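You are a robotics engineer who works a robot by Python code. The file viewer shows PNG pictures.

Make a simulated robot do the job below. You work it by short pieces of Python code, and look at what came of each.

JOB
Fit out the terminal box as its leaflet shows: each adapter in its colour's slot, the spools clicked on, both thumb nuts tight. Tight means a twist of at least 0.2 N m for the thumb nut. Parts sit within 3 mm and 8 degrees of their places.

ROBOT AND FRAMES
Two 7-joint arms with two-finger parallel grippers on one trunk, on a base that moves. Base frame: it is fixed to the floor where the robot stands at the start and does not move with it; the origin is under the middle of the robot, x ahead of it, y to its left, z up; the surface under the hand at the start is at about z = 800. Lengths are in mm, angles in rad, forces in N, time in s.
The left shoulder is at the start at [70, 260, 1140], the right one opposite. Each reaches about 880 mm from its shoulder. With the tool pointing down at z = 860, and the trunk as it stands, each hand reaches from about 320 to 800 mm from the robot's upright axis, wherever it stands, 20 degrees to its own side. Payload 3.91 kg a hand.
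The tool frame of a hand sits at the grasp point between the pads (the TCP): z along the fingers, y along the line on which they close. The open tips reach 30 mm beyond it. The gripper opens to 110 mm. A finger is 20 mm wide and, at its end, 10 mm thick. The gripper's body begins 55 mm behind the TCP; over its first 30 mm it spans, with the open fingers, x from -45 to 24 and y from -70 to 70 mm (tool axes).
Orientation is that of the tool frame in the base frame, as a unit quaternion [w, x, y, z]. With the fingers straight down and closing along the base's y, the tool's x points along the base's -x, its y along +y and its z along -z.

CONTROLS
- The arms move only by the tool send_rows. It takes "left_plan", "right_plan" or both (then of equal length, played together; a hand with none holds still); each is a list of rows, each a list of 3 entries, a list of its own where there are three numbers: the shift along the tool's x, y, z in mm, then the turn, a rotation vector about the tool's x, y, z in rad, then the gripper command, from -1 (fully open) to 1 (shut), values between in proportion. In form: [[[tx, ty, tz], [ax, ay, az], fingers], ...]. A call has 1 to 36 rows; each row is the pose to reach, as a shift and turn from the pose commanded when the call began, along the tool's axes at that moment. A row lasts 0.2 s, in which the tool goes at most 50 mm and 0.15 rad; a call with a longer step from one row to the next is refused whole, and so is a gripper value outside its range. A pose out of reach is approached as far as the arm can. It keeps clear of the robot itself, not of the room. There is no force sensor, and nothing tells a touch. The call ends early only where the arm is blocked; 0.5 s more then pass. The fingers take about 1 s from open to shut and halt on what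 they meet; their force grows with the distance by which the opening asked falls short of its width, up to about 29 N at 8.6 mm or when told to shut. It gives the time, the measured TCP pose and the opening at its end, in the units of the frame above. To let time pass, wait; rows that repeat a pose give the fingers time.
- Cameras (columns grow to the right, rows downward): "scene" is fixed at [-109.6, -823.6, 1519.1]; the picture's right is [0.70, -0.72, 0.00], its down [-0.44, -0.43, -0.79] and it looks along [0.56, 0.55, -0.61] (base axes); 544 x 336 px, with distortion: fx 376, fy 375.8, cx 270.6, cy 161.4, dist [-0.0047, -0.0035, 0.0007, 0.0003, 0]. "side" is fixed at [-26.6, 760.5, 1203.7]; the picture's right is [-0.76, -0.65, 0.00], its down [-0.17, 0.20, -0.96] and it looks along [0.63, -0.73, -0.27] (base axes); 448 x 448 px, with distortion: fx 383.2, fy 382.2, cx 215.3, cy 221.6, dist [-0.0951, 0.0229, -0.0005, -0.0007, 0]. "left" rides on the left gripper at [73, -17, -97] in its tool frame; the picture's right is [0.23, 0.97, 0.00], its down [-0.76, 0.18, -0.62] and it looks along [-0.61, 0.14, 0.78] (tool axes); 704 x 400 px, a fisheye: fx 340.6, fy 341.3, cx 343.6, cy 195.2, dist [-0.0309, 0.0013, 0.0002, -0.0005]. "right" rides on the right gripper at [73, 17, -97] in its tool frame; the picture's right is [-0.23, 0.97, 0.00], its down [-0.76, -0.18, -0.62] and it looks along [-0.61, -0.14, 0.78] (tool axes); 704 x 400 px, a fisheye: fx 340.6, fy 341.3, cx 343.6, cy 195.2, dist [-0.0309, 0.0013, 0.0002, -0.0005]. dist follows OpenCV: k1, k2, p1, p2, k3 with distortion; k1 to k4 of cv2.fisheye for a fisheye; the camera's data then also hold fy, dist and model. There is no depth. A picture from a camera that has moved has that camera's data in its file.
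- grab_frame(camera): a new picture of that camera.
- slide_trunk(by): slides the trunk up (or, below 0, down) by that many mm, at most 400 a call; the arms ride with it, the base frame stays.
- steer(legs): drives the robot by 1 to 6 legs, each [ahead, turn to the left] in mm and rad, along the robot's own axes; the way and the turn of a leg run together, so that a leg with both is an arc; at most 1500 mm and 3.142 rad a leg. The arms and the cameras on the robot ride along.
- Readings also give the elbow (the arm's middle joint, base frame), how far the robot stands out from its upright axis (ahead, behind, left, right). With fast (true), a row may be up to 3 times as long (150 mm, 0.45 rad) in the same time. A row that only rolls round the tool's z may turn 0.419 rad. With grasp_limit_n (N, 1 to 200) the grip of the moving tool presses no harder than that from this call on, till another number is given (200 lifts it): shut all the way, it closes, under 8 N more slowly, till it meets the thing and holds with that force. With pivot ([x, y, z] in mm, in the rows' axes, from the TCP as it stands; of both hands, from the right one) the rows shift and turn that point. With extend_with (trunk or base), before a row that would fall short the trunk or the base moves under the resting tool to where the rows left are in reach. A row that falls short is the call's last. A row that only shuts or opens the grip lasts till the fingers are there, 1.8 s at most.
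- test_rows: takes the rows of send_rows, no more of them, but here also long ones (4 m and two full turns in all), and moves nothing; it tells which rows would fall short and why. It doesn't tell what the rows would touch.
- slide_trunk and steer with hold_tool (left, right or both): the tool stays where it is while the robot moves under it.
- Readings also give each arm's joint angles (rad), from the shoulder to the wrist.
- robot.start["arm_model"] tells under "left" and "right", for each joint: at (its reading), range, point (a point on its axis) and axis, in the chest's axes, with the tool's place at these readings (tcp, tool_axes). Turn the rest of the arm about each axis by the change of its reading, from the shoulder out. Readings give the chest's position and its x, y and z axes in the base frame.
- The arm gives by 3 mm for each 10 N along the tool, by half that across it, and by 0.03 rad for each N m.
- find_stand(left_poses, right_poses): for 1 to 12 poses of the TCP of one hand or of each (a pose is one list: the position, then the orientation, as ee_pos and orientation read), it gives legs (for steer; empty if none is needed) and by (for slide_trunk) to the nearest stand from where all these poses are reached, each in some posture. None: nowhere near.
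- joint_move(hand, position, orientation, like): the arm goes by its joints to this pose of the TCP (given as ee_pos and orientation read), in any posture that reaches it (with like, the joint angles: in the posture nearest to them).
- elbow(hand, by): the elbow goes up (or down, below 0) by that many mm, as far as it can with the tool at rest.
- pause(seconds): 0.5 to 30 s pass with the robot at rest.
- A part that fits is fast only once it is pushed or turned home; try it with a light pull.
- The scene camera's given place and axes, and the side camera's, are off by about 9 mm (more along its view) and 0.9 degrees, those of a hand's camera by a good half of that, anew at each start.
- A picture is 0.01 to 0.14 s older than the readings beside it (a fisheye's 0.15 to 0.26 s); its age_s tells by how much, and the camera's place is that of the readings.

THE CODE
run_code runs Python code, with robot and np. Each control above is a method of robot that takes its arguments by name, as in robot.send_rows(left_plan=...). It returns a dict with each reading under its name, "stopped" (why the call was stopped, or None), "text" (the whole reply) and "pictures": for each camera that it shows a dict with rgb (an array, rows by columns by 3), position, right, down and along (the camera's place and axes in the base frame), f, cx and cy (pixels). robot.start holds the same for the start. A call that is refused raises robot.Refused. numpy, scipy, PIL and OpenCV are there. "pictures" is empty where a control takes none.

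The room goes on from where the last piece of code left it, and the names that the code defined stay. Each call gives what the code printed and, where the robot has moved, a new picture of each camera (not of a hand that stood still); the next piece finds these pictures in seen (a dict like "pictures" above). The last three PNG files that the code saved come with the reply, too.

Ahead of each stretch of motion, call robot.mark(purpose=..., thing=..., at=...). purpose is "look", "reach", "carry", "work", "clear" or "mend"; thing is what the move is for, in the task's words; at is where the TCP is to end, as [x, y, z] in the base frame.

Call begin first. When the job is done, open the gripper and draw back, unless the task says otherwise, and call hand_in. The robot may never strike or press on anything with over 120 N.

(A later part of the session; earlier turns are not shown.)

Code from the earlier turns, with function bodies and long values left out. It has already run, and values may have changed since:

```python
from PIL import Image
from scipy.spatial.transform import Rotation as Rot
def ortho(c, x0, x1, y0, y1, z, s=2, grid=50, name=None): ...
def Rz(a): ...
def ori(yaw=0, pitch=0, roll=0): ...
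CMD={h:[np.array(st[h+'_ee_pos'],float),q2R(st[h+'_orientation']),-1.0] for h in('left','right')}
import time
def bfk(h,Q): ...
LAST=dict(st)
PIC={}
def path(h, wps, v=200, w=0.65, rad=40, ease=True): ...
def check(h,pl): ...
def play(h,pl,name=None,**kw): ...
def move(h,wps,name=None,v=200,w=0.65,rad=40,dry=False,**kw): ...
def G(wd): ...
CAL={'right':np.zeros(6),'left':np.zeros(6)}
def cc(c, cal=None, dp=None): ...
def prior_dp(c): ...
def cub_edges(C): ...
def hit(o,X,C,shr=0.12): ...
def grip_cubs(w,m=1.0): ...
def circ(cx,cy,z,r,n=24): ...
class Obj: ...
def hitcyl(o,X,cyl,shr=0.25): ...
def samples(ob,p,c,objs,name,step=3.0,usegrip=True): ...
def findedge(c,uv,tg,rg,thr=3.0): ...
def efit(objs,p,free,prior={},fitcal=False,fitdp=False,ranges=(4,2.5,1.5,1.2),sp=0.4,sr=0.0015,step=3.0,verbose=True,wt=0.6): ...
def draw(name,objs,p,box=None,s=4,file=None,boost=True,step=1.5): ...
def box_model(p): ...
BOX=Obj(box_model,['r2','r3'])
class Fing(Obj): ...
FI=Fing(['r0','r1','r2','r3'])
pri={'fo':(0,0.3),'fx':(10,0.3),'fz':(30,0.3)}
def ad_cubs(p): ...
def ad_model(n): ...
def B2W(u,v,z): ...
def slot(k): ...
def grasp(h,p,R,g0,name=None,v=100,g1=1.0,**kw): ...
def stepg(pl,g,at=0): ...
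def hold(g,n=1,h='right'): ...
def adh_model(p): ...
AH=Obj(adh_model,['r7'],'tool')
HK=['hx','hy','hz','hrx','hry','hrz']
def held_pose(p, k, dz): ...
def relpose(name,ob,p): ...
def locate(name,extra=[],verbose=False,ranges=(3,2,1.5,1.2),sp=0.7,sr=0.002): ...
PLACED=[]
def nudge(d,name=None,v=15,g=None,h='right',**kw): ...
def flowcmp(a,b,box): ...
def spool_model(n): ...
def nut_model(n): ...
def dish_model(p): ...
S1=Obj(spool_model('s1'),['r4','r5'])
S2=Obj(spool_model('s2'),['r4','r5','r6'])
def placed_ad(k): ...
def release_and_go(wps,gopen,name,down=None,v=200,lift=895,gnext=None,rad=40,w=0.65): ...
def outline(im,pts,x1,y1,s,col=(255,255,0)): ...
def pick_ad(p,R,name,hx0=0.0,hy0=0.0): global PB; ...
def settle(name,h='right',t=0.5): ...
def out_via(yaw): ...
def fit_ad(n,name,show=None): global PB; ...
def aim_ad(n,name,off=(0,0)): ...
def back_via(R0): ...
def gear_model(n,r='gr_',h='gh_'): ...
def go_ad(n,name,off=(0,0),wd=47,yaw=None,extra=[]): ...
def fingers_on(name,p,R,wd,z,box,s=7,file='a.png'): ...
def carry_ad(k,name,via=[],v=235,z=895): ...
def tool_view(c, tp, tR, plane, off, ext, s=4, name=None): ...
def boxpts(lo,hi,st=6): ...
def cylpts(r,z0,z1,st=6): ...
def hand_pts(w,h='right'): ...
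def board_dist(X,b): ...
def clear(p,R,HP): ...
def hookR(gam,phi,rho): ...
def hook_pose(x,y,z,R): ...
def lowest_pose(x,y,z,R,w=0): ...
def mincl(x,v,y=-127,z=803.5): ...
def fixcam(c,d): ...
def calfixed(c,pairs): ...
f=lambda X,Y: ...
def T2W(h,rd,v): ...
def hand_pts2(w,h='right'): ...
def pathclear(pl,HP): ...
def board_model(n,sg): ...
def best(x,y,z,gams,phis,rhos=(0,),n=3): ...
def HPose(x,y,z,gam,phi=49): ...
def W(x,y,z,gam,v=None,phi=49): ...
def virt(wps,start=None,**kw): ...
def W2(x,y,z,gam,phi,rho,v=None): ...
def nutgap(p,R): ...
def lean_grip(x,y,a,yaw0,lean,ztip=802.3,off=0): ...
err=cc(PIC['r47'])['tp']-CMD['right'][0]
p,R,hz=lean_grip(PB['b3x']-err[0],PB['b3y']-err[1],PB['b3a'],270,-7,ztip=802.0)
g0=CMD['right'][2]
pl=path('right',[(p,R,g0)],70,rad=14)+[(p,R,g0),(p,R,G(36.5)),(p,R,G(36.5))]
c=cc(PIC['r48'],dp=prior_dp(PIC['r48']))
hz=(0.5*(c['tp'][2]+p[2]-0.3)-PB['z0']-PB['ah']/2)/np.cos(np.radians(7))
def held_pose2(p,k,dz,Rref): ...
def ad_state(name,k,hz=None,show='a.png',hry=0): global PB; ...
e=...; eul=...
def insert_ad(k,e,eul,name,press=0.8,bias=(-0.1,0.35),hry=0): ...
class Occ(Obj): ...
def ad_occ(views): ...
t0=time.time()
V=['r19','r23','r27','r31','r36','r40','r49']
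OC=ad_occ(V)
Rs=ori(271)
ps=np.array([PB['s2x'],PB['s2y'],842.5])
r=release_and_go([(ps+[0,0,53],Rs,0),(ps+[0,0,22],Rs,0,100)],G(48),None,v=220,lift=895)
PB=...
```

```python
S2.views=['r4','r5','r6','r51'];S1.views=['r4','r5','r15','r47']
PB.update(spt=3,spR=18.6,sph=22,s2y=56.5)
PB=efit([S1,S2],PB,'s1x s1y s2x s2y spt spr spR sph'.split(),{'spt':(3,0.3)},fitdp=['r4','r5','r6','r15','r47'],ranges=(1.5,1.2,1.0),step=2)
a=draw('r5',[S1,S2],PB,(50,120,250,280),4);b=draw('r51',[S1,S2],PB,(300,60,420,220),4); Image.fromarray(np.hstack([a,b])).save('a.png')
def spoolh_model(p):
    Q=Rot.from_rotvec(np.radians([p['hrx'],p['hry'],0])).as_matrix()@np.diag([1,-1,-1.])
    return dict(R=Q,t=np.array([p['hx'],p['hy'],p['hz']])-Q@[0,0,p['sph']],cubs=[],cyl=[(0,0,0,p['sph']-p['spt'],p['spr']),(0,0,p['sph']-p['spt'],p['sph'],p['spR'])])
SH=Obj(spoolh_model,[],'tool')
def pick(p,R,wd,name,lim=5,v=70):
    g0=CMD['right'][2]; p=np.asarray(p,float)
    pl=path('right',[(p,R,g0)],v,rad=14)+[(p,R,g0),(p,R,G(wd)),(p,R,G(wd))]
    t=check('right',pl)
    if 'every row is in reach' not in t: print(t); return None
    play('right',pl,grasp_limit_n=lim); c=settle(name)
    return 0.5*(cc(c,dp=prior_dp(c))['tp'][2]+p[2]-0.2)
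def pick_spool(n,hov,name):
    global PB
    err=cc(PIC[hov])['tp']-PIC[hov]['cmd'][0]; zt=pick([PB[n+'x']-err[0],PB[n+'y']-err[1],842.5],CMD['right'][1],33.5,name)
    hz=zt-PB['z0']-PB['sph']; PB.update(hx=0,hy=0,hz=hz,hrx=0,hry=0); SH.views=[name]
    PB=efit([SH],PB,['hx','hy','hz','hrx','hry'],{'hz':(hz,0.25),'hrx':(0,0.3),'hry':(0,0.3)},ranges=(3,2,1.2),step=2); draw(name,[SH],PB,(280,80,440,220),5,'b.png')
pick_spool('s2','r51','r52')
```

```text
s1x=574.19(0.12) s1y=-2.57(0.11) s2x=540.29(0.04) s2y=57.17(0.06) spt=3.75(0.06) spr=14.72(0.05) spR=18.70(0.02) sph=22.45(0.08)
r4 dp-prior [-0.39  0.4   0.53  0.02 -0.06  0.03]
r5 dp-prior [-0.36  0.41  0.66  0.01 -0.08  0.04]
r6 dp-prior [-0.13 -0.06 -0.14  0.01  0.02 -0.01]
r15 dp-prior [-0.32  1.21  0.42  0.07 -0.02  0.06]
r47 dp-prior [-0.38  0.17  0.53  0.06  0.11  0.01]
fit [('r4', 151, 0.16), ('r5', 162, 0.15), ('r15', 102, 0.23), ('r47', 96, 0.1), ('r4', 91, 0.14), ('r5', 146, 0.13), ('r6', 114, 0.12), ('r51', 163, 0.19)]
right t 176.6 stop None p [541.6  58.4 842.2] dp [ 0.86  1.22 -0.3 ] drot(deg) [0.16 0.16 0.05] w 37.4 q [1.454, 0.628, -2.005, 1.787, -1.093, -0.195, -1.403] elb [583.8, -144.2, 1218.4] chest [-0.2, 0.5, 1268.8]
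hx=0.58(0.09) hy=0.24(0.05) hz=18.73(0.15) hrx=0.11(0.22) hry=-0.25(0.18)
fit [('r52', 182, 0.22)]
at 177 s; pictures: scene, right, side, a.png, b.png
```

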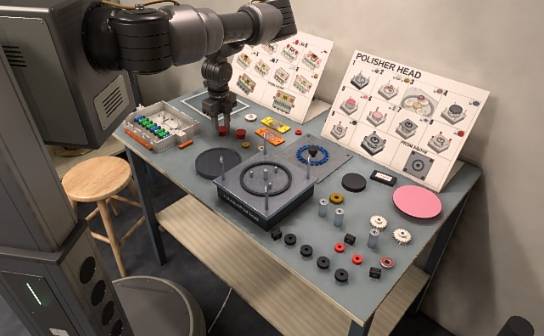

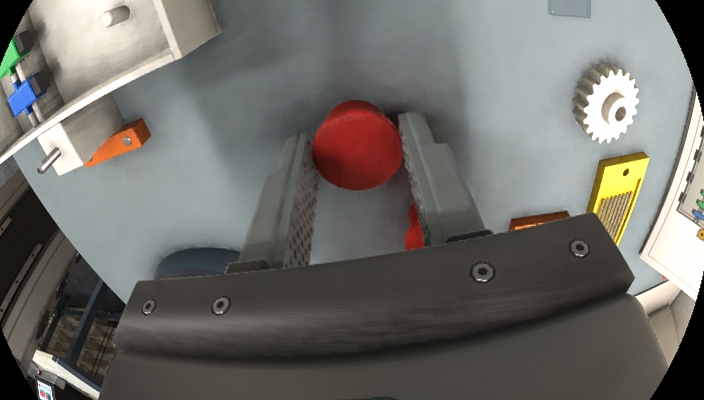

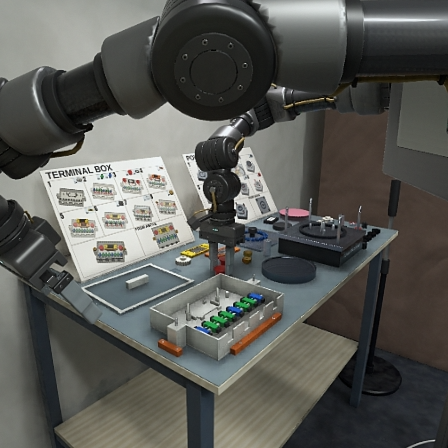

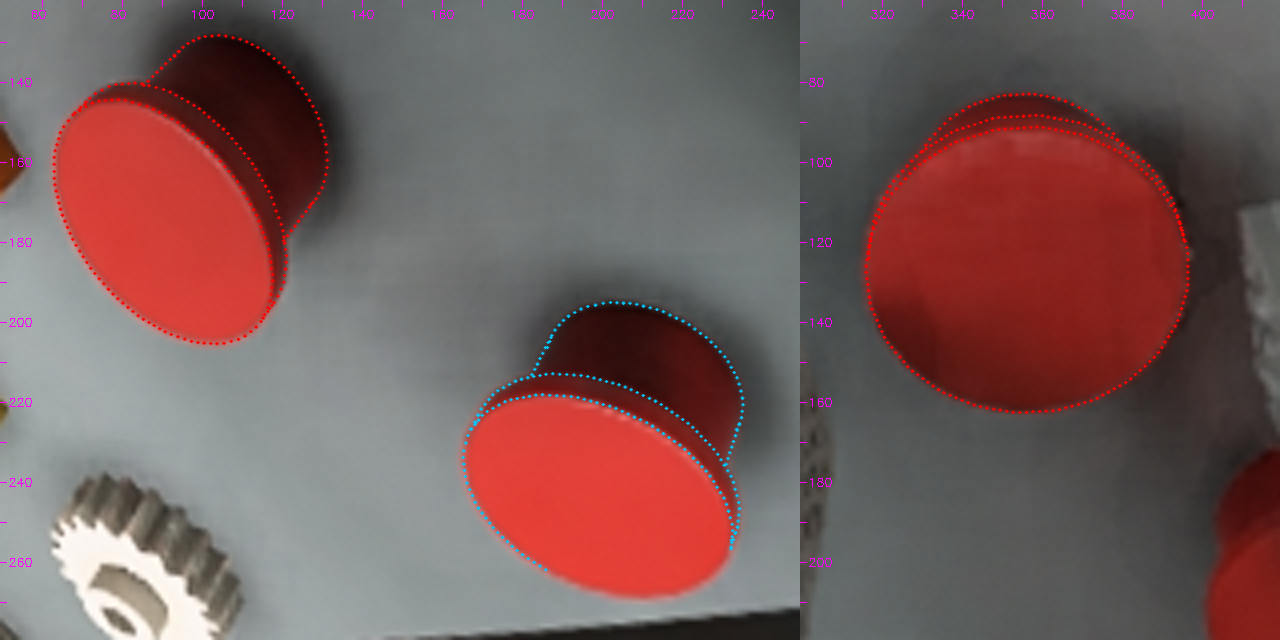

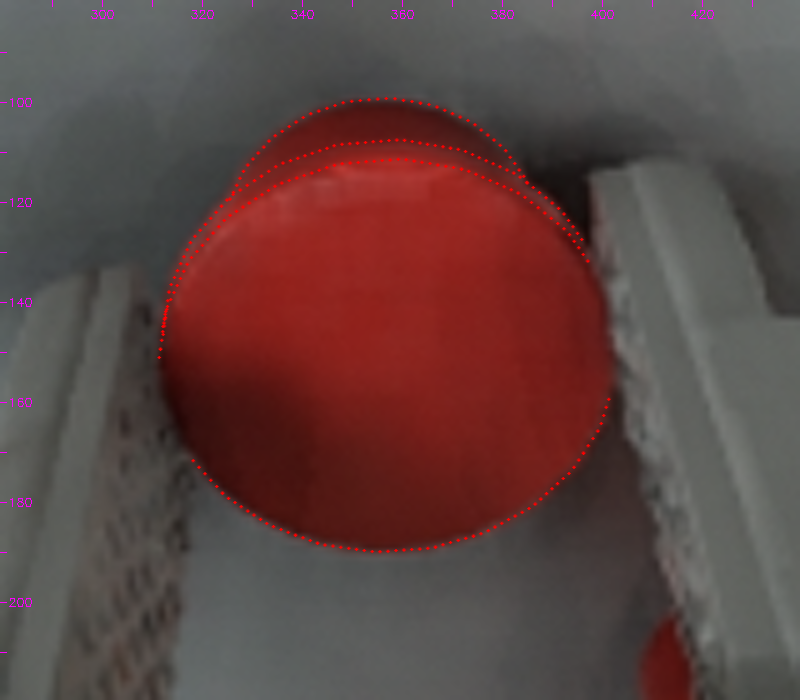

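```python
def held_state(name,ob,keys,pri_,target,extra=[],box=(260,60,460,240),show='a.png',ranges=(3,2,1.2)):
    global PB
    ob.views=[name]; PB=efit([ob],PB,keys,pri_,ranges=ranges,step=2,verbose=False)
    locate(name,[ob]+PLACED+extra)
    t,R,c=relpose(name,ob,PB); e=t-np.asarray(target); eul=Rot.from_matrix(R).as_euler('ZYX',degrees=True); eul[0]=(eul[0]+90)%180-90
    print('in hand',np.array([PB[a] for a in keys]),'| off',e,'angles',eul,'| tool-cmd',c['tp']-CMD['right'][0])
    if show: draw(name,[BOX,ob]+PLACED+extra,PB,box,5 if box[2]-box[0]<260 else 3,show)
    return e,eul
def spool_state(name,sg,hzs=0.15,show='a.png'):
    return held_state(name,SH,['hx','hy','hz','hrx','hry'],{'hz':(PB['hz'],hzs),'hrx':(0,1),'hry':(0,1)},[42,sg*PB['gv'],PB['zf']],show=show)
def carry_spool(sg,name):
    m=spoolh_model(PB); Rt=ori(271.1); pt=B2W(42,sg*PB['gv'],822)-Rt@m['t']; g=CMD['right'][2]; c0=CMD['right'][0]
    robot.mark(purpose='carry',thing='spool',at=(pt-[0,0,17]).tolist())
    if move('right',[((c0[0],c0[1],908),CMD['right'][1],g,130),((pt[0],pt[1],908),Rt,g),(pt,Rt,g,90)],v=200):
        settle(name); return spool_state(name,sg)
e,eul=carry_spool(1,'r53')
```

```text
right t 180.2 stop None p [448.4 306.9 862.4] dp [ 0.55  0.02 -0.78] drot(deg) [ 0.16  0.16 -0.05] w 37.4 q [1.464, -0.073, -1.997, 1.169, -1.143, 0.061, -1.257] elb [478.3, 95.0, 1224.5] chest [0.4, 0.2, 1277.0]
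in hand [ 0.38  0.2  18.94  0.09 -0.69] | off [-0.46  0.01 16.81] angles [89.92  0.65  0.23] | tool-cmd [-0.33  0.35 -0.3 ]
at 181 s; pictures: scene, right, side, a.png
```

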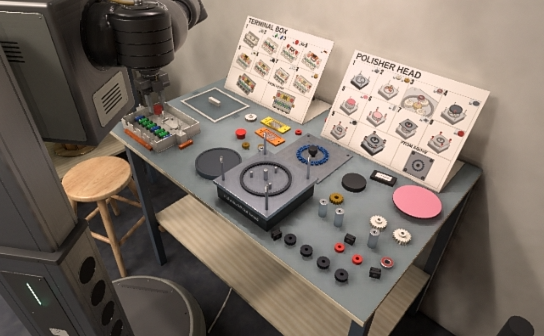

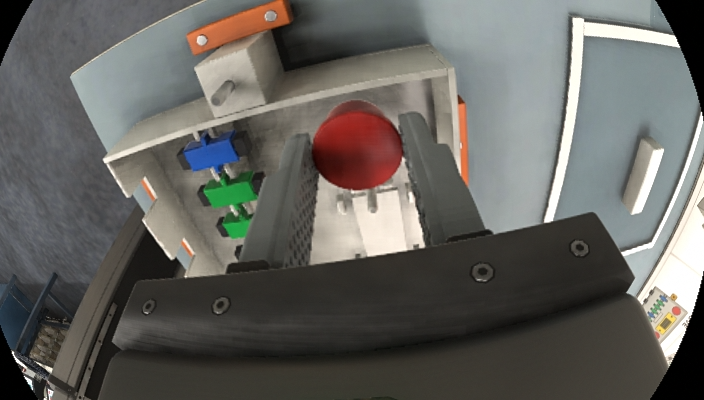

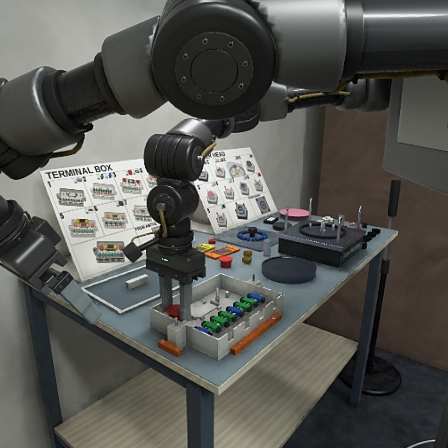

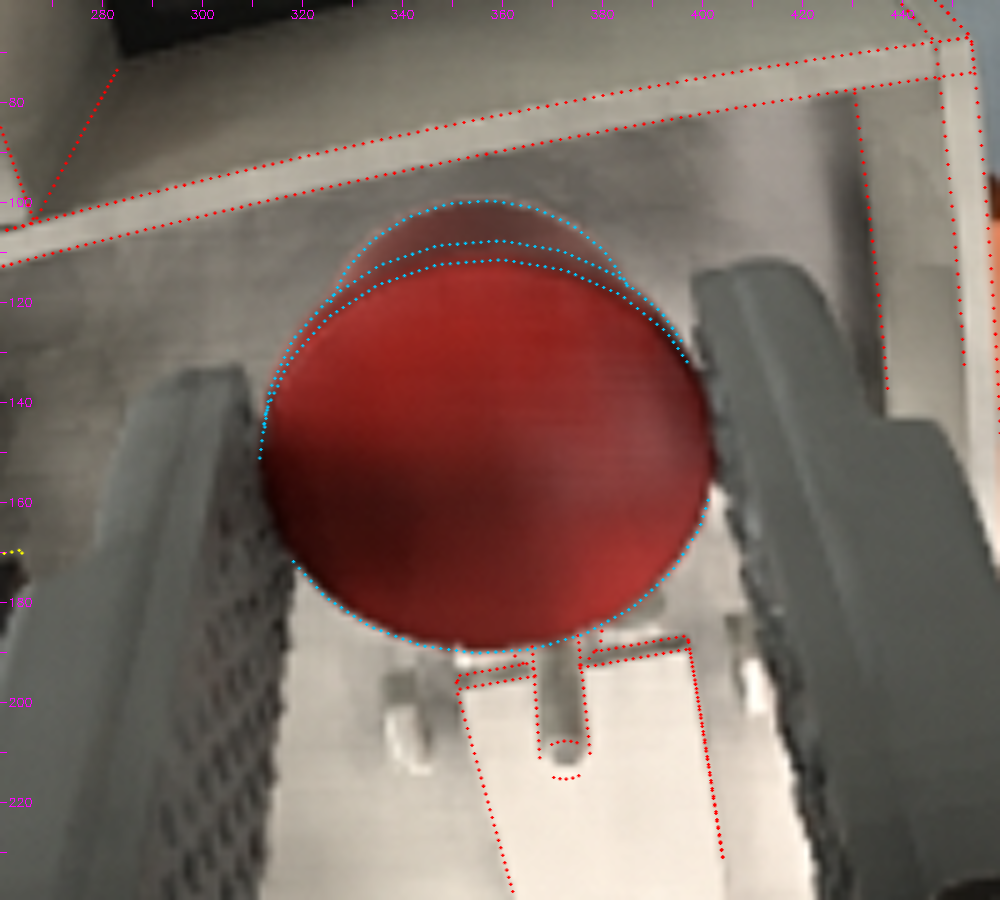

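```python
def lower(e,dz,name,dyaw=0,v=22,first=1.0,**kw):
    c0,R0,g=CMD['right']; d=Rz(PB['byaw'])@np.array([-e[0],-e[1],0]); R1=Rz(dyaw)@R0
    n=max(1,int(np.ceil((dz-first)/(v*0.2))))
    pl=[(c0+d-[0,0,first],R1,g)]+[(c0+d-[0,0,first+(dz-first)*(i+1)/n],R1,g) for i in range(n)]
    play('right',pl,**kw); return settle(name)
robot.mark(purpose='carry',thing='spool',at=(CMD['right'][0]-[0,0,17]).tolist())
lower(e,e[2]+0.3,'r54'); e2,_=spool_state('r54',1,1.0)
```

```text
right t 182.0 stop None p [448.  306.  845.3] dp [-0.31 -0.88 -0.77] drot(deg) [ 0.16  0.16 -0.13] w 37.4 q [1.435, -0.084, -2.014, 1.127, -1.121, 0.058, -1.279] elb [473.1, 98.0, 1210.5] chest [-0.1, -0.0, 1277.0]
in hand [ 0.34  0.17 19.04 -0.66  1.26] | off [0.62 0.75 0.78] angles [89.94 -1.37 -0.49] | tool-cmd [0.04 0.33 0.87]
at 182 s; pictures: scene, right, side, a.png
```

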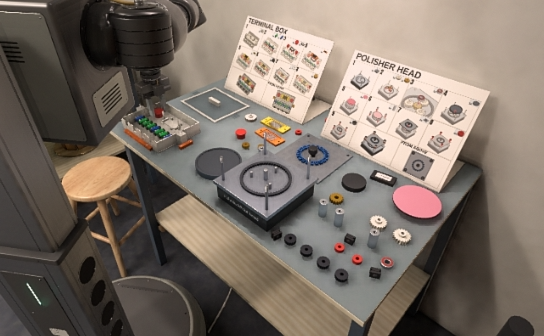

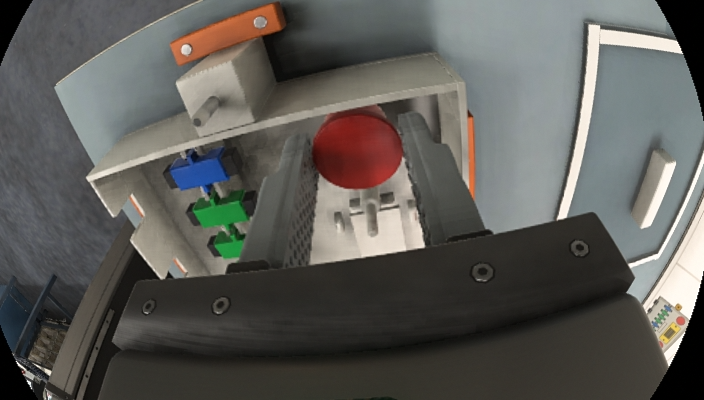

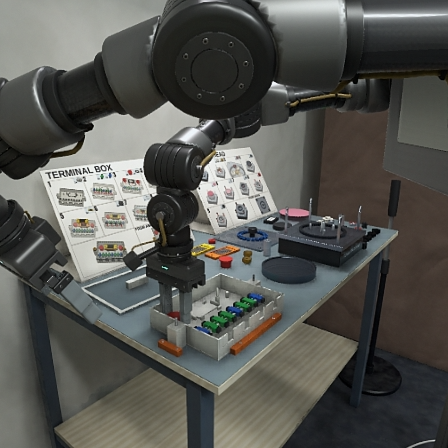

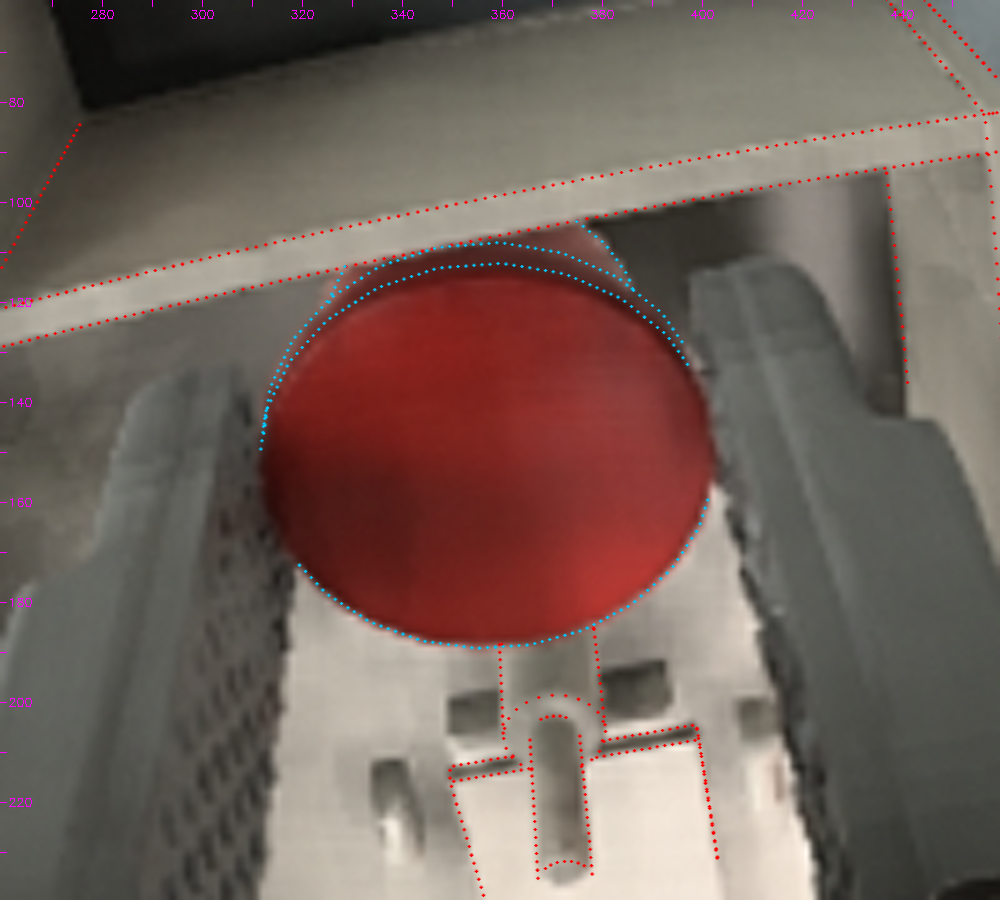

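```python
robot.mark(purpose='work',thing='spool',at=(CMD['right'][0]-[0,0,1]).tolist())
c0,R0,g=CMD['right']; zc0=c0[2]; g=G(28)
play('right',[(c0-[0,0,1],R0,g),(c0-[0,0,3],R0,g),(c0-[0,0,5],R0,g),(c0-[0,0,6],R0,g)],grasp_limit_n=18); settle('r55'); spool_state('r55',1,1.0,'a.png')
play('right',[(c0-[0,0,2],R0,g),(c0+[0,0,1],R0,g),(c0+[0,0,2],R0,g)],grasp_limit_n=8); settle('r56'); spool_state('r56',1,1.0,'b.png')
for n in('r54','r55','r56'): print(n,PIC[n]['cmd'][0][2],cc(PIC[n])['tp'],PIC[n]['rd']['right_ee_pos'],PIC[n]['rd']['right_width'])
```

```text
right t 183.7 stop None p [448.3 307.5 845.7] dp [-0.01  0.62  5.63] drot(deg) [ 0.24 -0.08 -0.05] w 36.8 q [1.431, -0.086, -2.016, 1.122, -1.117, 0.056, -1.281] elb [472.5, 98.4, 1210.1] chest [-1.4, -0.2, 1276.8]
in hand [ 0.67  0.27 18.46 -0.21 -1.01] | off [0.28 0.96 0.58] angles [89.96  0.69 -0.22] | tool-cmd [-0.36  0.95  6.09]
right t 185.0 stop None p [448.4 307.2 845.8] dp [ 0.09  0.32 -2.27] drot(deg) [ 0.32  0.   -0.05] w 37.1 q [1.435, -0.08, -2.012, 1.136, -1.117, 0.049, -1.276] elb [476.2, 90.2, 1214.8] chest [1.0, 1.1, 1277.1]
in hand [ 0.72  0.2  18.36 -0.34 -0.94] | off [0.27 1.02 0.65] angles [89.97  0.75 -0.22] | tool-cmd [-0.26  1.02 -1.94]
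r54 846.0684974917638 [448.36 307.21 846.93] [448.0, 306.0, 845.4] 37.4
r55 840.0684974917638 [447.95 307.82 846.16] [448.3, 307.5, 845.7] 36.8
r56 848.0684974917638 [448.05 307.89 846.13] [448.3, 306.7, 846.1] 37.1
at 186 s; pictures: scene, side, a.png, b.png
```

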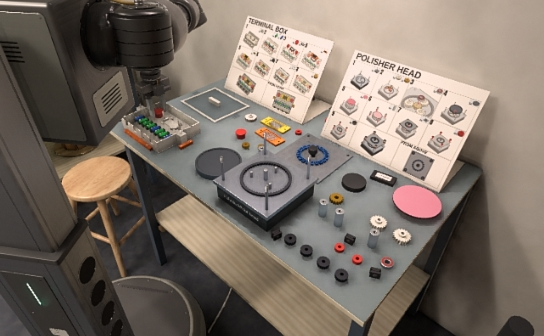

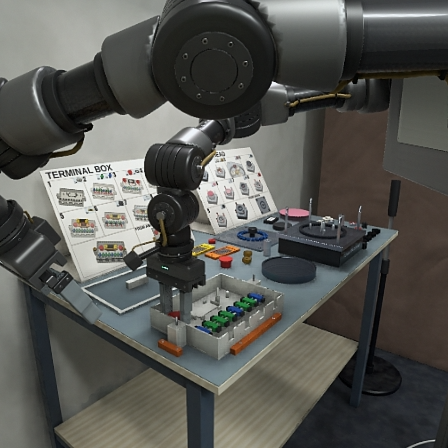

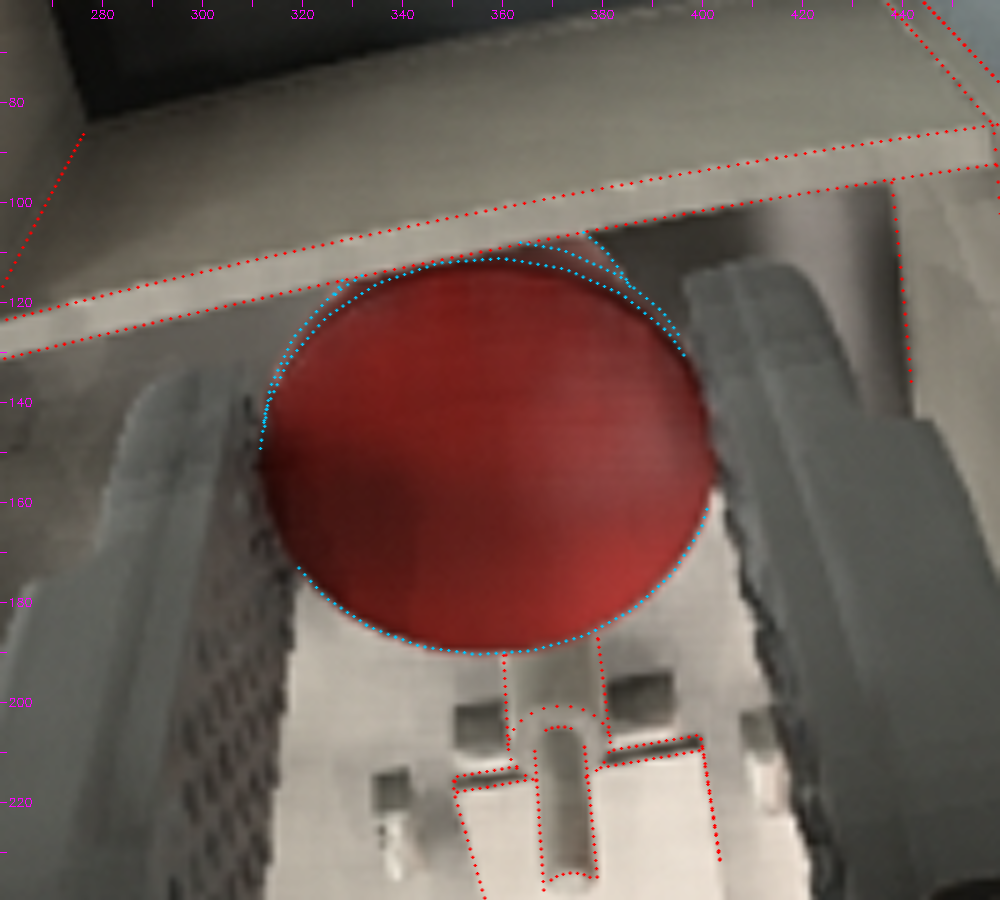

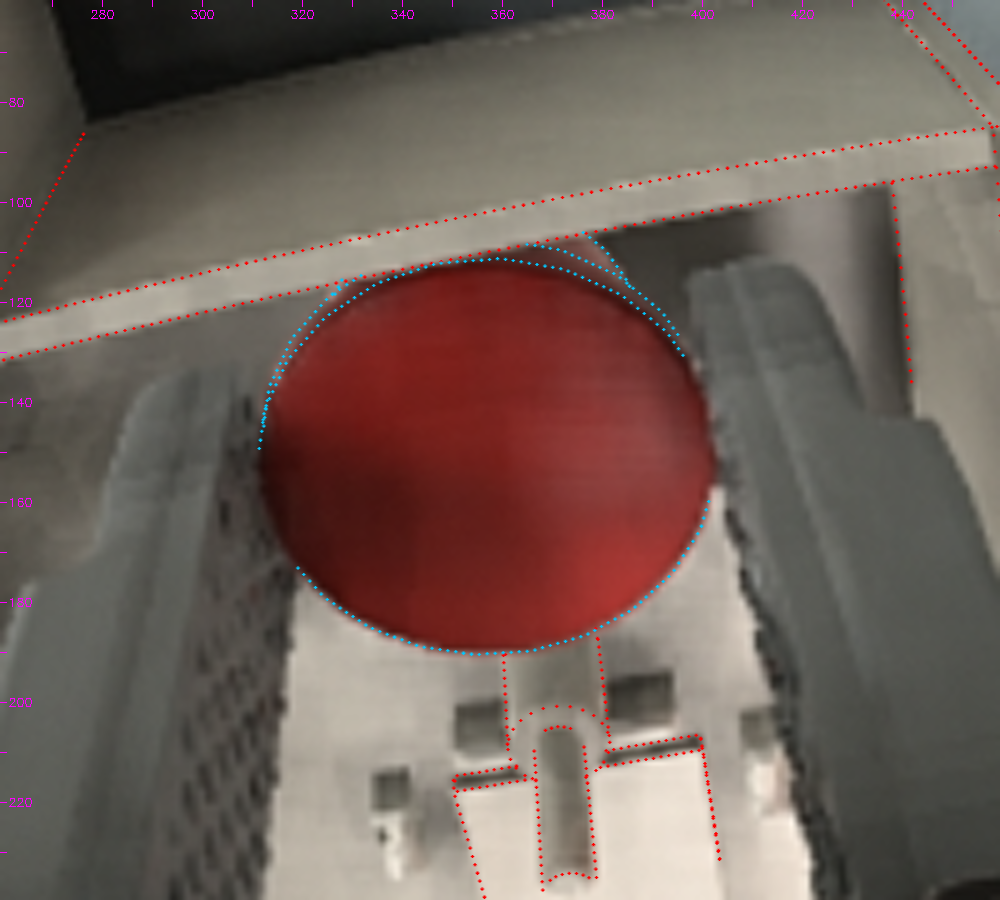

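```python
def placed_cyl(u,v):
    return Obj(lambda p: dict(R=Rz(p['byaw']),t=B2W(u,v,p['zf']),cubs=[],cyl=[(0,0,0,p['sph']-p['spt'],p['spr']),(0,0,p['sph']-p['spt'],p['sph'],p['spR'])]),[])
def peg_model(p): return dict(R=Rz(p['byaw']),t=[p['bx'],p['by'],0],cubs=[],cyl=[(p['pu_'],p['pv_'],p['zf'],p['gz'],p['gr'])])
for v0,V in((-80.5,['r2','r3','r27','r31','r36','r49']),(80.5,['r2','r3','r8','r40'])):
    PB.update(pu_=42,pv_=v0); efit([Obj(peg_model,V)],PB,['pu_','pv_','gr','gz'],ranges=(2,1.5,1.2),step=1.5)
PLACED.append(placed_cyl(42,81))
Rs=ori(271); ps=np.array([PB['s1x'],PB['s1y'],842.5])
robot.mark(purpose='reach',thing='spool',at=ps.tolist())
r=release_and_go([(ps+[0,0,55],Rs,0),(ps+[0,0,22],Rs,0,100)],G(44),None,down=[0,0.5,-2],v=220,lift=897,gnext=G(48))
if r:
    settle('r57'); S1.views=['r57']; PB=efit([S1],PB,['s1x','s1y'],ranges=(3,1.5,1.2),step=2); draw('r57',[S1],PB,None,4,'a.png')
```

```text
pu_=41.89(0.06) pv_=-80.46(0.04) gr=3.41(0.03) gz=818.36(0.16)
fit [('r2', 4, 0.58), ('r3', 41, 0.36), ('r27', 54, 0.2), ('r31', 48, 0.27), ('r36', 46, 0.28), ('r49', 47, 0.29)]
pu_=41.52(0.09) pv_=80.39(0.10) gr=3.23(0.06) gz=818.93(0.19)
fit [('r2', 7, 0.27), ('r3', 18, 0.31), ('r8', 41, 0.32), ('r40', 56, 0.36)]
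right t 189.6 stop None p [573.8  -1.7 864.3] dp [-0.39  0.87 -0.2 ] drot(deg) [0.32 0.   0.13] w 47.8 q [1.518, 0.789, -2.075, 1.819, -1.047, -0.164, -1.539] elb [583.2, -205.2, 1248.0] chest [-0.4, -0.8, 1278.5]
s1x=574.28(0.05) s1y=-1.98(0.05)
fit [('r57', 165, 0.33)]
at 190 s; pictures: scene, right, side, a.png
```

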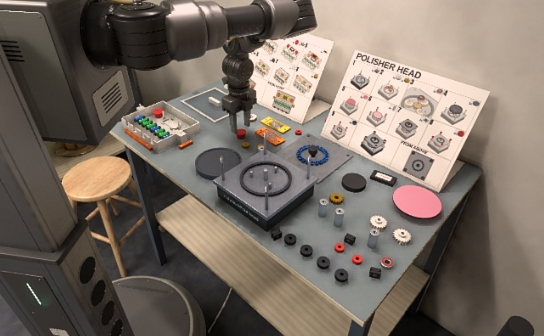

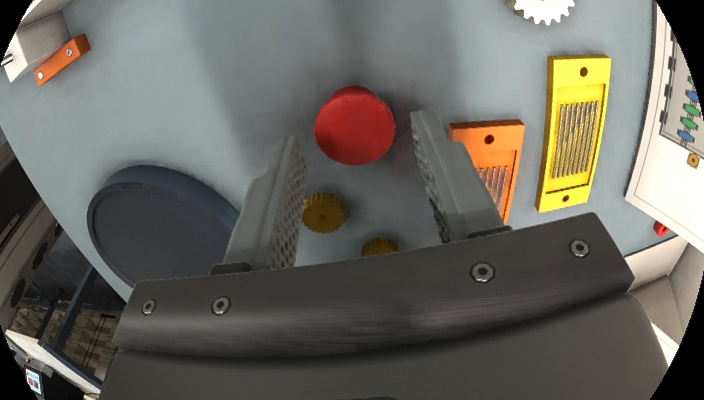

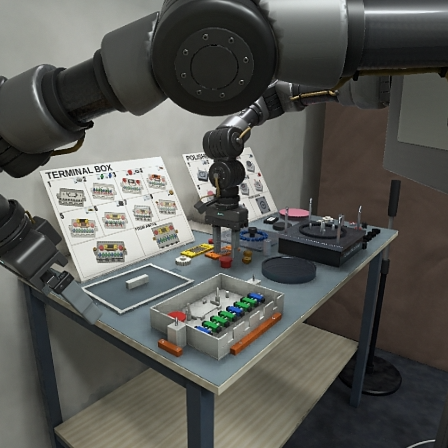

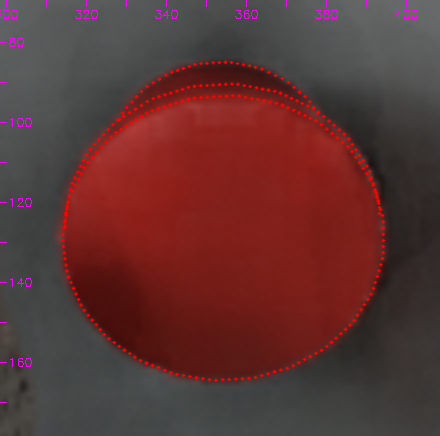

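```python
pick_spool('s1','r57','r58')
if 36.5<LAST['right_width']<38.3: e,eul=carry_spool(-1,'r59')
```

```text
right t 192.6 stop None p [574.8  -1.3 842.2] dp [ 1.24  1.43 -0.3 ] drot(deg) [0.16 0.   0.13] w 37.2 q [1.47, 0.773, -2.079, 1.777, -1.011, -0.183, -1.566] elb [586.1, -201.1, 1236.0] chest [-0.2, -0.3, 1277.5]
hx=-0.17(0.09) hy=0.26(0.05) hz=18.82(0.16) hrx=0.18(0.22) hry=-0.33(0.19)
fit [('r58', 177, 0.28)]
right t 195.8 stop None p [451.9 146.5 863.8] dp [ 0.88 -0.33  0.53] drot(deg) [0.16 0.   0.03] w 37.2 q [1.484, 0.332, -2.004, 1.831, -1.14, -0.197, -1.061] elb [561.1, -33.1, 1229.8] chest [0.2, -0.1, 1275.0]
in hand [-0.13  0.22 18.92  0.73 -1.07] | off [ 0.08  0.99 16.83] angles [-89.95   0.79   0.89] | tool-cmd [ 0.44  1.05 -0.4 ]
at 196 s; pictures: scene, right, side, b.png, a.png
```

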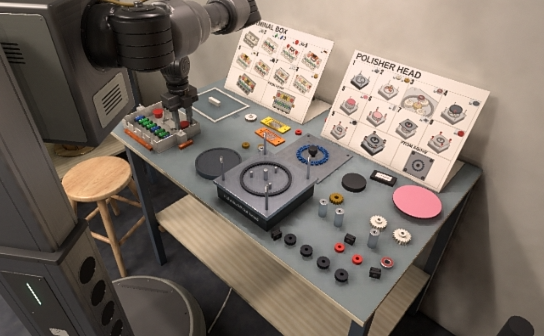

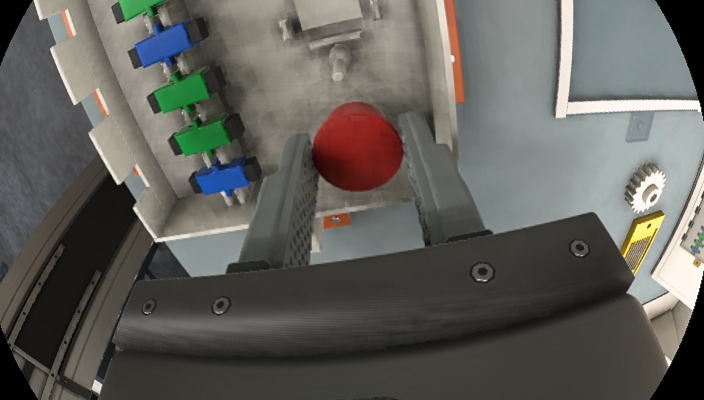

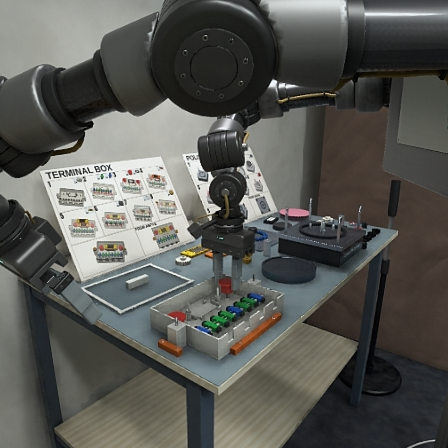

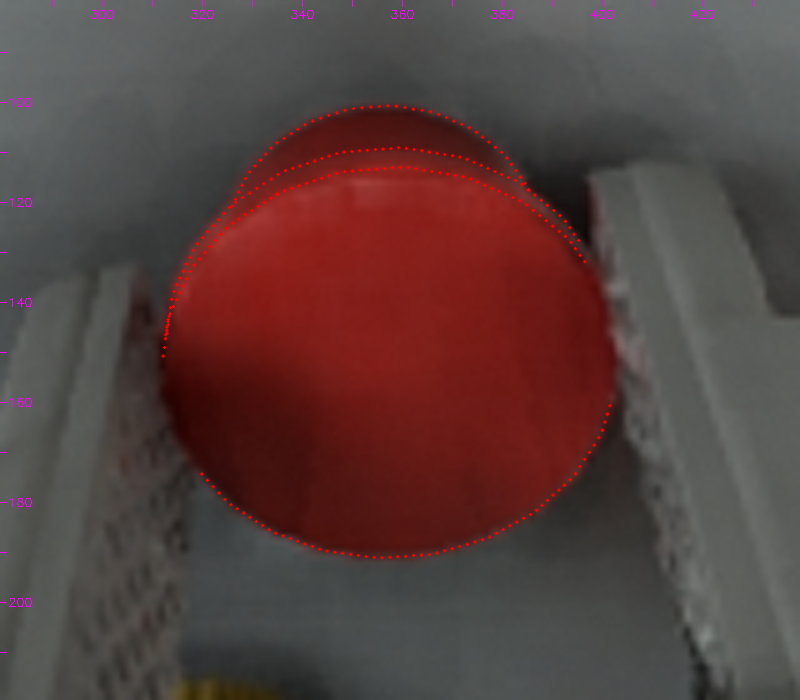

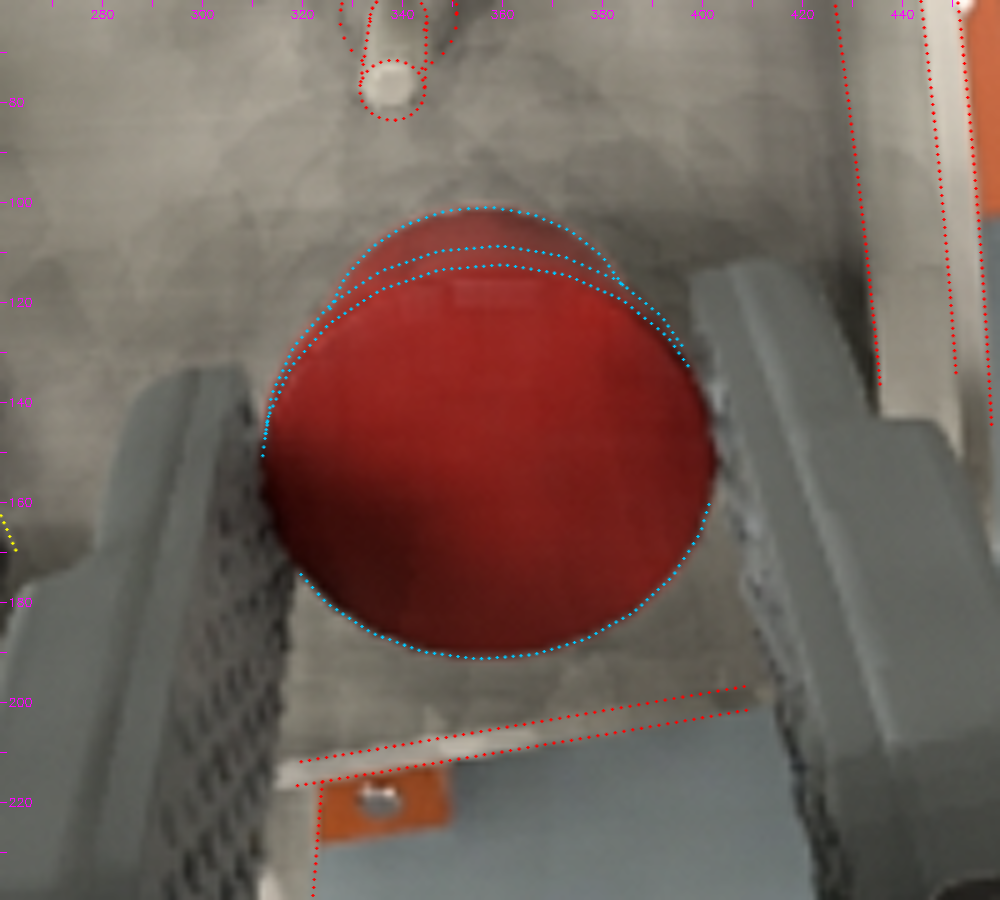

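```python
robot.mark(purpose='carry',thing='spool',at=(CMD['right'][0]-[0,0,17]).tolist())
lower(e-[0.1,0.65,0],e[2]+0.1,'r60'); e2,_=spool_state('r60',-1,1.0,None)
if e2[2]<2.5:
    robot.mark(purpose='work',thing='spool',at=(CMD['right'][0]-[0,0,1]).tolist())
    c0,R0,g=CMD['right']; g=G(28)
    play('right',[(c0-[0,0,1],R0,g),(c0-[0,0,3],R0,g),(c0-[0,0,5],R0,g),(c0-[0,0,6],R0,g)],grasp_limit_n=18)
    play('right',[(c0-[0,0,2],R0,g),(c0+[0,0,1],R0,g),(c0+[0,0,2],R0,g)],grasp_limit_n=8); settle('r61'); spool_state('r61',-1,1.0,'b.png')
for n in('r60','r61'): print(n,PIC[n]['cmd'][0][2],cc(PIC[n])['tp'],PIC[n]['rd']['right_ee_pos'],PIC[n]['rd']['right_width'])
```

```text
right t 197.8 stop None p [452.2 145.9 847.1] dp [ 1.16 -0.59  0.76] drot(deg) [0.16 0.   0.03] w 37.2 q [1.45, 0.326, -2.016, 1.796, -1.119, -0.216, -1.089] elb [559.8, -35.5, 1216.3] chest [0.1, 0.0, 1275.0]
in hand [-0.14  0.15 18.91  0.11 -1.02] | off [ 0.01 -0.39  0.41] angles [-89.95   0.82   0.22] | tool-cmd [0.15 0.05 0.1 ]
right t 199.5 stop None p [452.2 146.  847.1] dp [ 1.16 -0.49  6.76] drot(deg) [0.16 0.   0.03] w 36.7 q [1.449, 0.326, -2.014, 1.791, -1.119, -0.216, -1.094] elb [559.8, -35.5, 1216.3] chest [-1.0, 0.4, 1275.4]
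right t 200.5 stop None p [451.4 145.8 848.3] dp [ 0.36 -0.69 -0.04] drot(deg) [0.08 0.08 0.2 ] w 36.8 q [1.452, 0.326, -2.012, 1.799, -1.122, -0.216, -1.089] elb [558.8, -37.4, 1216.2] chest [-0.1, -0.0, 1276.2]
in hand [-0.25  0.25 18.95  0.6  -0.76] | off [-0.14 -0.39  0.39] angles [-89.83   0.39   0.67] | tool-cmd [ 0.07 -0.06 -1.87]
r60 846.3388303989992 [451.2  146.54 846.44] [452.2, 146.0, 847.1] 37.2
r61 848.3388303989992 [451.11 146.43 846.46] [451.4, 145.8, 848.4] 36.8
at 201 s; pictures: scene, right, side, b.png
```

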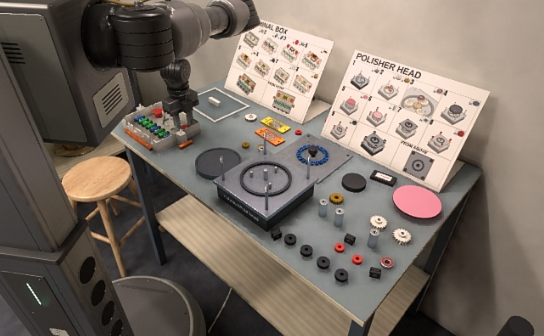

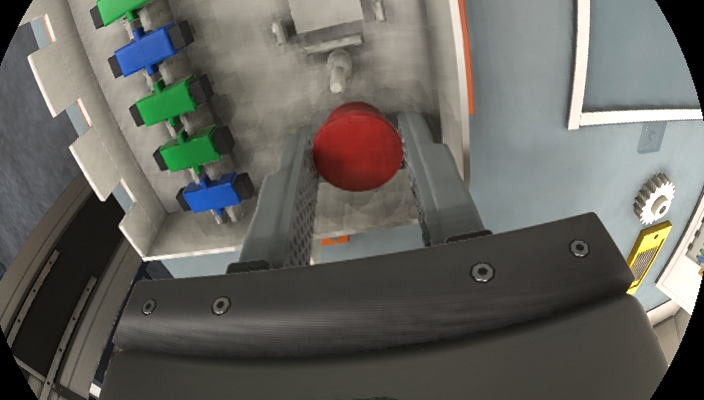

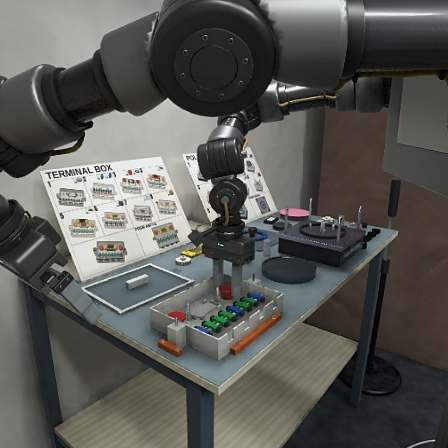

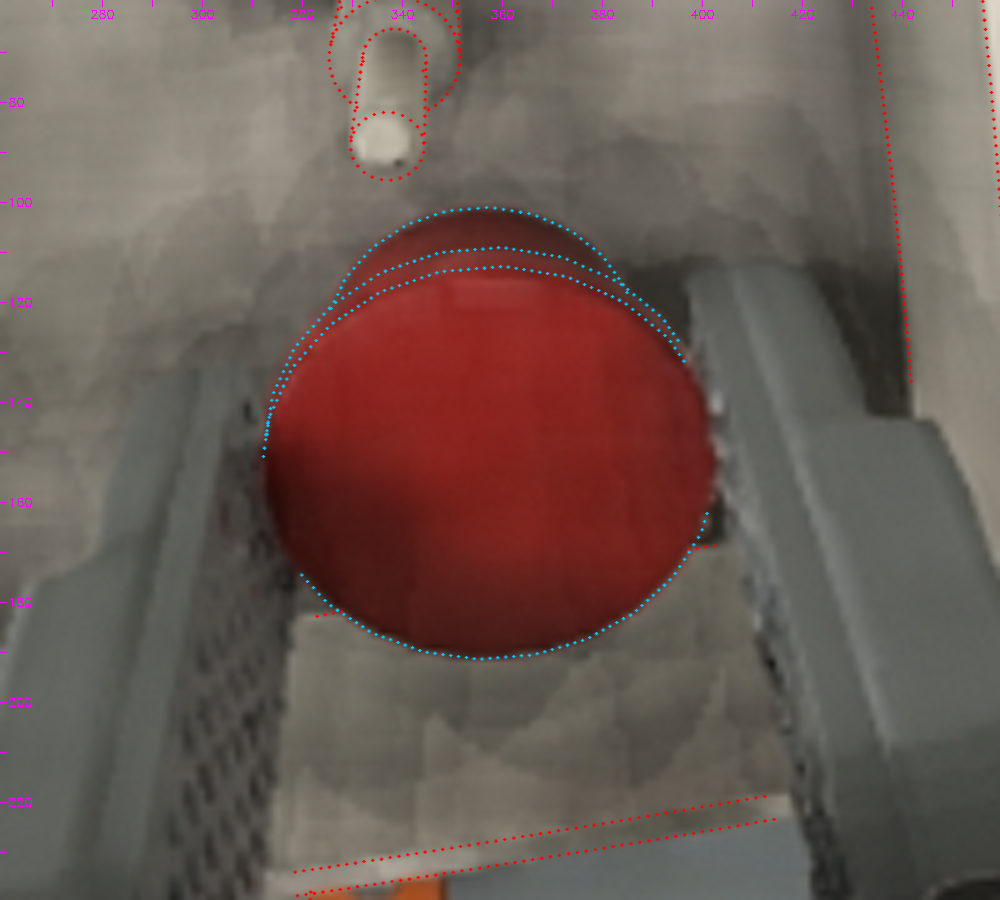

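```python
print('lid',flowcmp('r60','r61',(560,100,660,150)),'gear',flowcmp('r60','r61',(630,170,680,230)),'adapters',flowcmp('r60','r61',(110,20,220,180)),'spool',flowcmp('r60','r61',(315,95,400,195)))
print(PIC['r60']['position'],PIC['r61']['position'])
PLACED.append(placed_cyl(42,-81))
def split_cubs(p): return [[-p['tw_']/2,p['tw_']/2,-p['tl_']/2,p['tl_']/2,0,p['th_']]]
def split_model(p):
    a,b,z=p['lw_']/2,p['ll_']/2,p['th_']; F=np.array([[a,b,z],[a,-b,z],[-a,-b,z],[-a,b,z]])
    return dict(R=Rz(p['spa']),t=[p['spx'],p['spy'],p['z0']],cubs=split_cubs(p),extra=[(F,np.roll(F,1,0))])
PB.update(spx=722,spy=-466,spa=11,tw_=35,tl_=70,th_=9,lw_=21,ll_=45)
SP=Obj(split_model,['r0','r21','r22','r38'])
for n in SP.views: PIC[n].setdefault('dp',prior_dp(PIC[n]))
PB=efit([SP],PB,'spx spy spa tw_ tl_ th_ lw_ ll_'.split(),ranges=(6,4,3,2,1.5),step=2)
draw('r21',[SP],PB,(100,0,250,130),6,'a.png')
ortho(cc(PIC['r19']),415,485,165,290,810,8,10,'b.png');
```

```text
lid [-1.76 -0.21  0.98] gear [-1.86 -0.36  0.95] adapters [ 0.11 -0.51  0.91] spool [0.   0.04 0.97]
[467.1 219.6 944.8] [466.5 218.3 944.8]
spx=721.19(0.04) spy=-466.76(0.06) spa=12.15(0.06) tw_=34.94(0.07) tl_=68.19(0.12) th_=12.33(0.09) lw_=20.14(0.07) ll_=44.08(0.09)
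fit [('r0', 129, 0.31), ('r21', 275, 0.33), ('r22', 389, 0.32), ('r38', 103, 0.35)]
at 201 s; pictures: a.png, b.png
```

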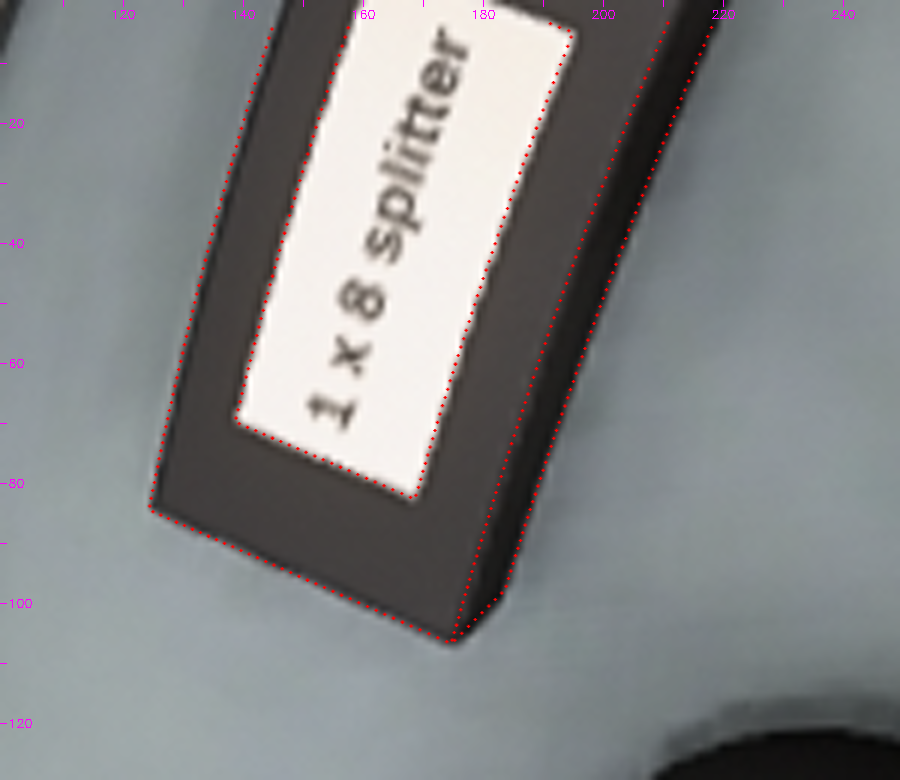

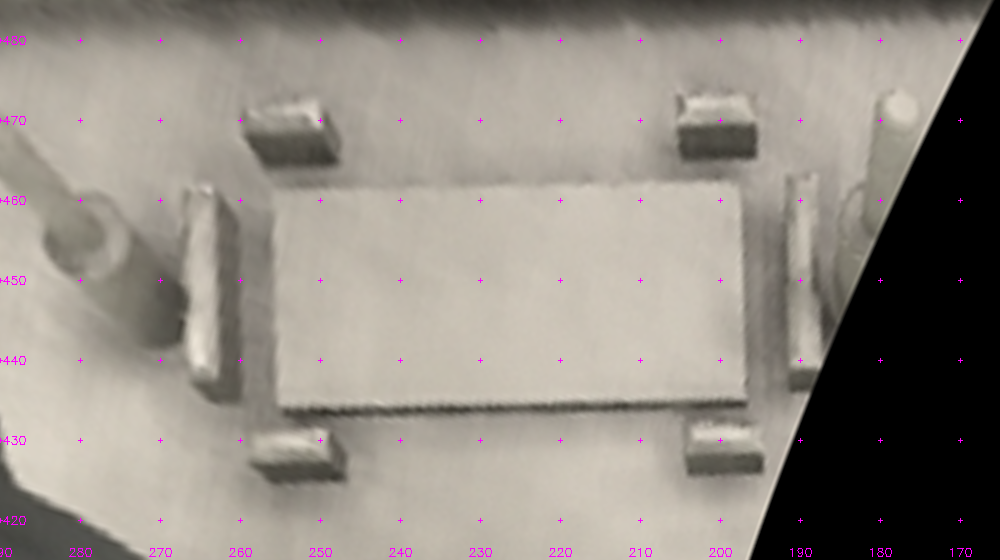

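```python
yaw=90+PB['spa']; Rg=ori(yaw); pg=np.array([PB['spx'],PB['spy'],832.5])
robot.mark(purpose='reach',thing='splitter',at=pg.tolist())
r=release_and_go([((540,90,920),ori(240),0),((630,-90,925),ori(195),0),((650,-380,925),ori(125),0),(pg+[0,0,65],Rg,0),(pg+[0,0,25],Rg,0,100)],G(44),None,down=[0,0,-2],v=225,lift=897,gnext=G(48))
if r:
    settle('r62'); SP.views=['r62','r21','r22']; PB=efit([SP],PB,'spx spy spa tw_ tl_ th_ lw_ ll_'.split(),fitdp=['r21','r22'],ranges=(4,3,2,1.5),step=2); draw('r62',[SP],PB,None,4,'a.png'); print(cc(PIC['r62'])['tp']-CMD['right'][0])
```

```text
right t 208.1 stop None p [ 721.4 -465.   857.5] dp [0.21 1.76 0.  ] drot(deg) [0.14 0.18 0.03] w 47.8 q [1.227, 1.314, -1.984, 0.761, -0.946, 0.447, 0.026] elb [509.3, -394.5, 1225.2] chest [0.5, 0.2, 1279.9]
spx=721.95(0.02) spy=-465.10(0.07) spa=11.91(0.06) tw_=35.73(0.07) tl_=69.09(0.10) th_=11.98(0.12) lw_=20.38(0.05) ll_=44.61(0.08)
r21 dp-prior [ 0.29  0.72  1.06  0.08 -0.15 -0.02]
r22 dp-prior [-0.3   0.45  1.16  0.06 -0.19 -0.04]
fit [('r62', 341, 0.23), ('r21', 278, 0.15), ('r22', 384, 0.2)]
[1.04 1.1  0.12]
at 209 s; pictures: scene, right, side, a.png
```

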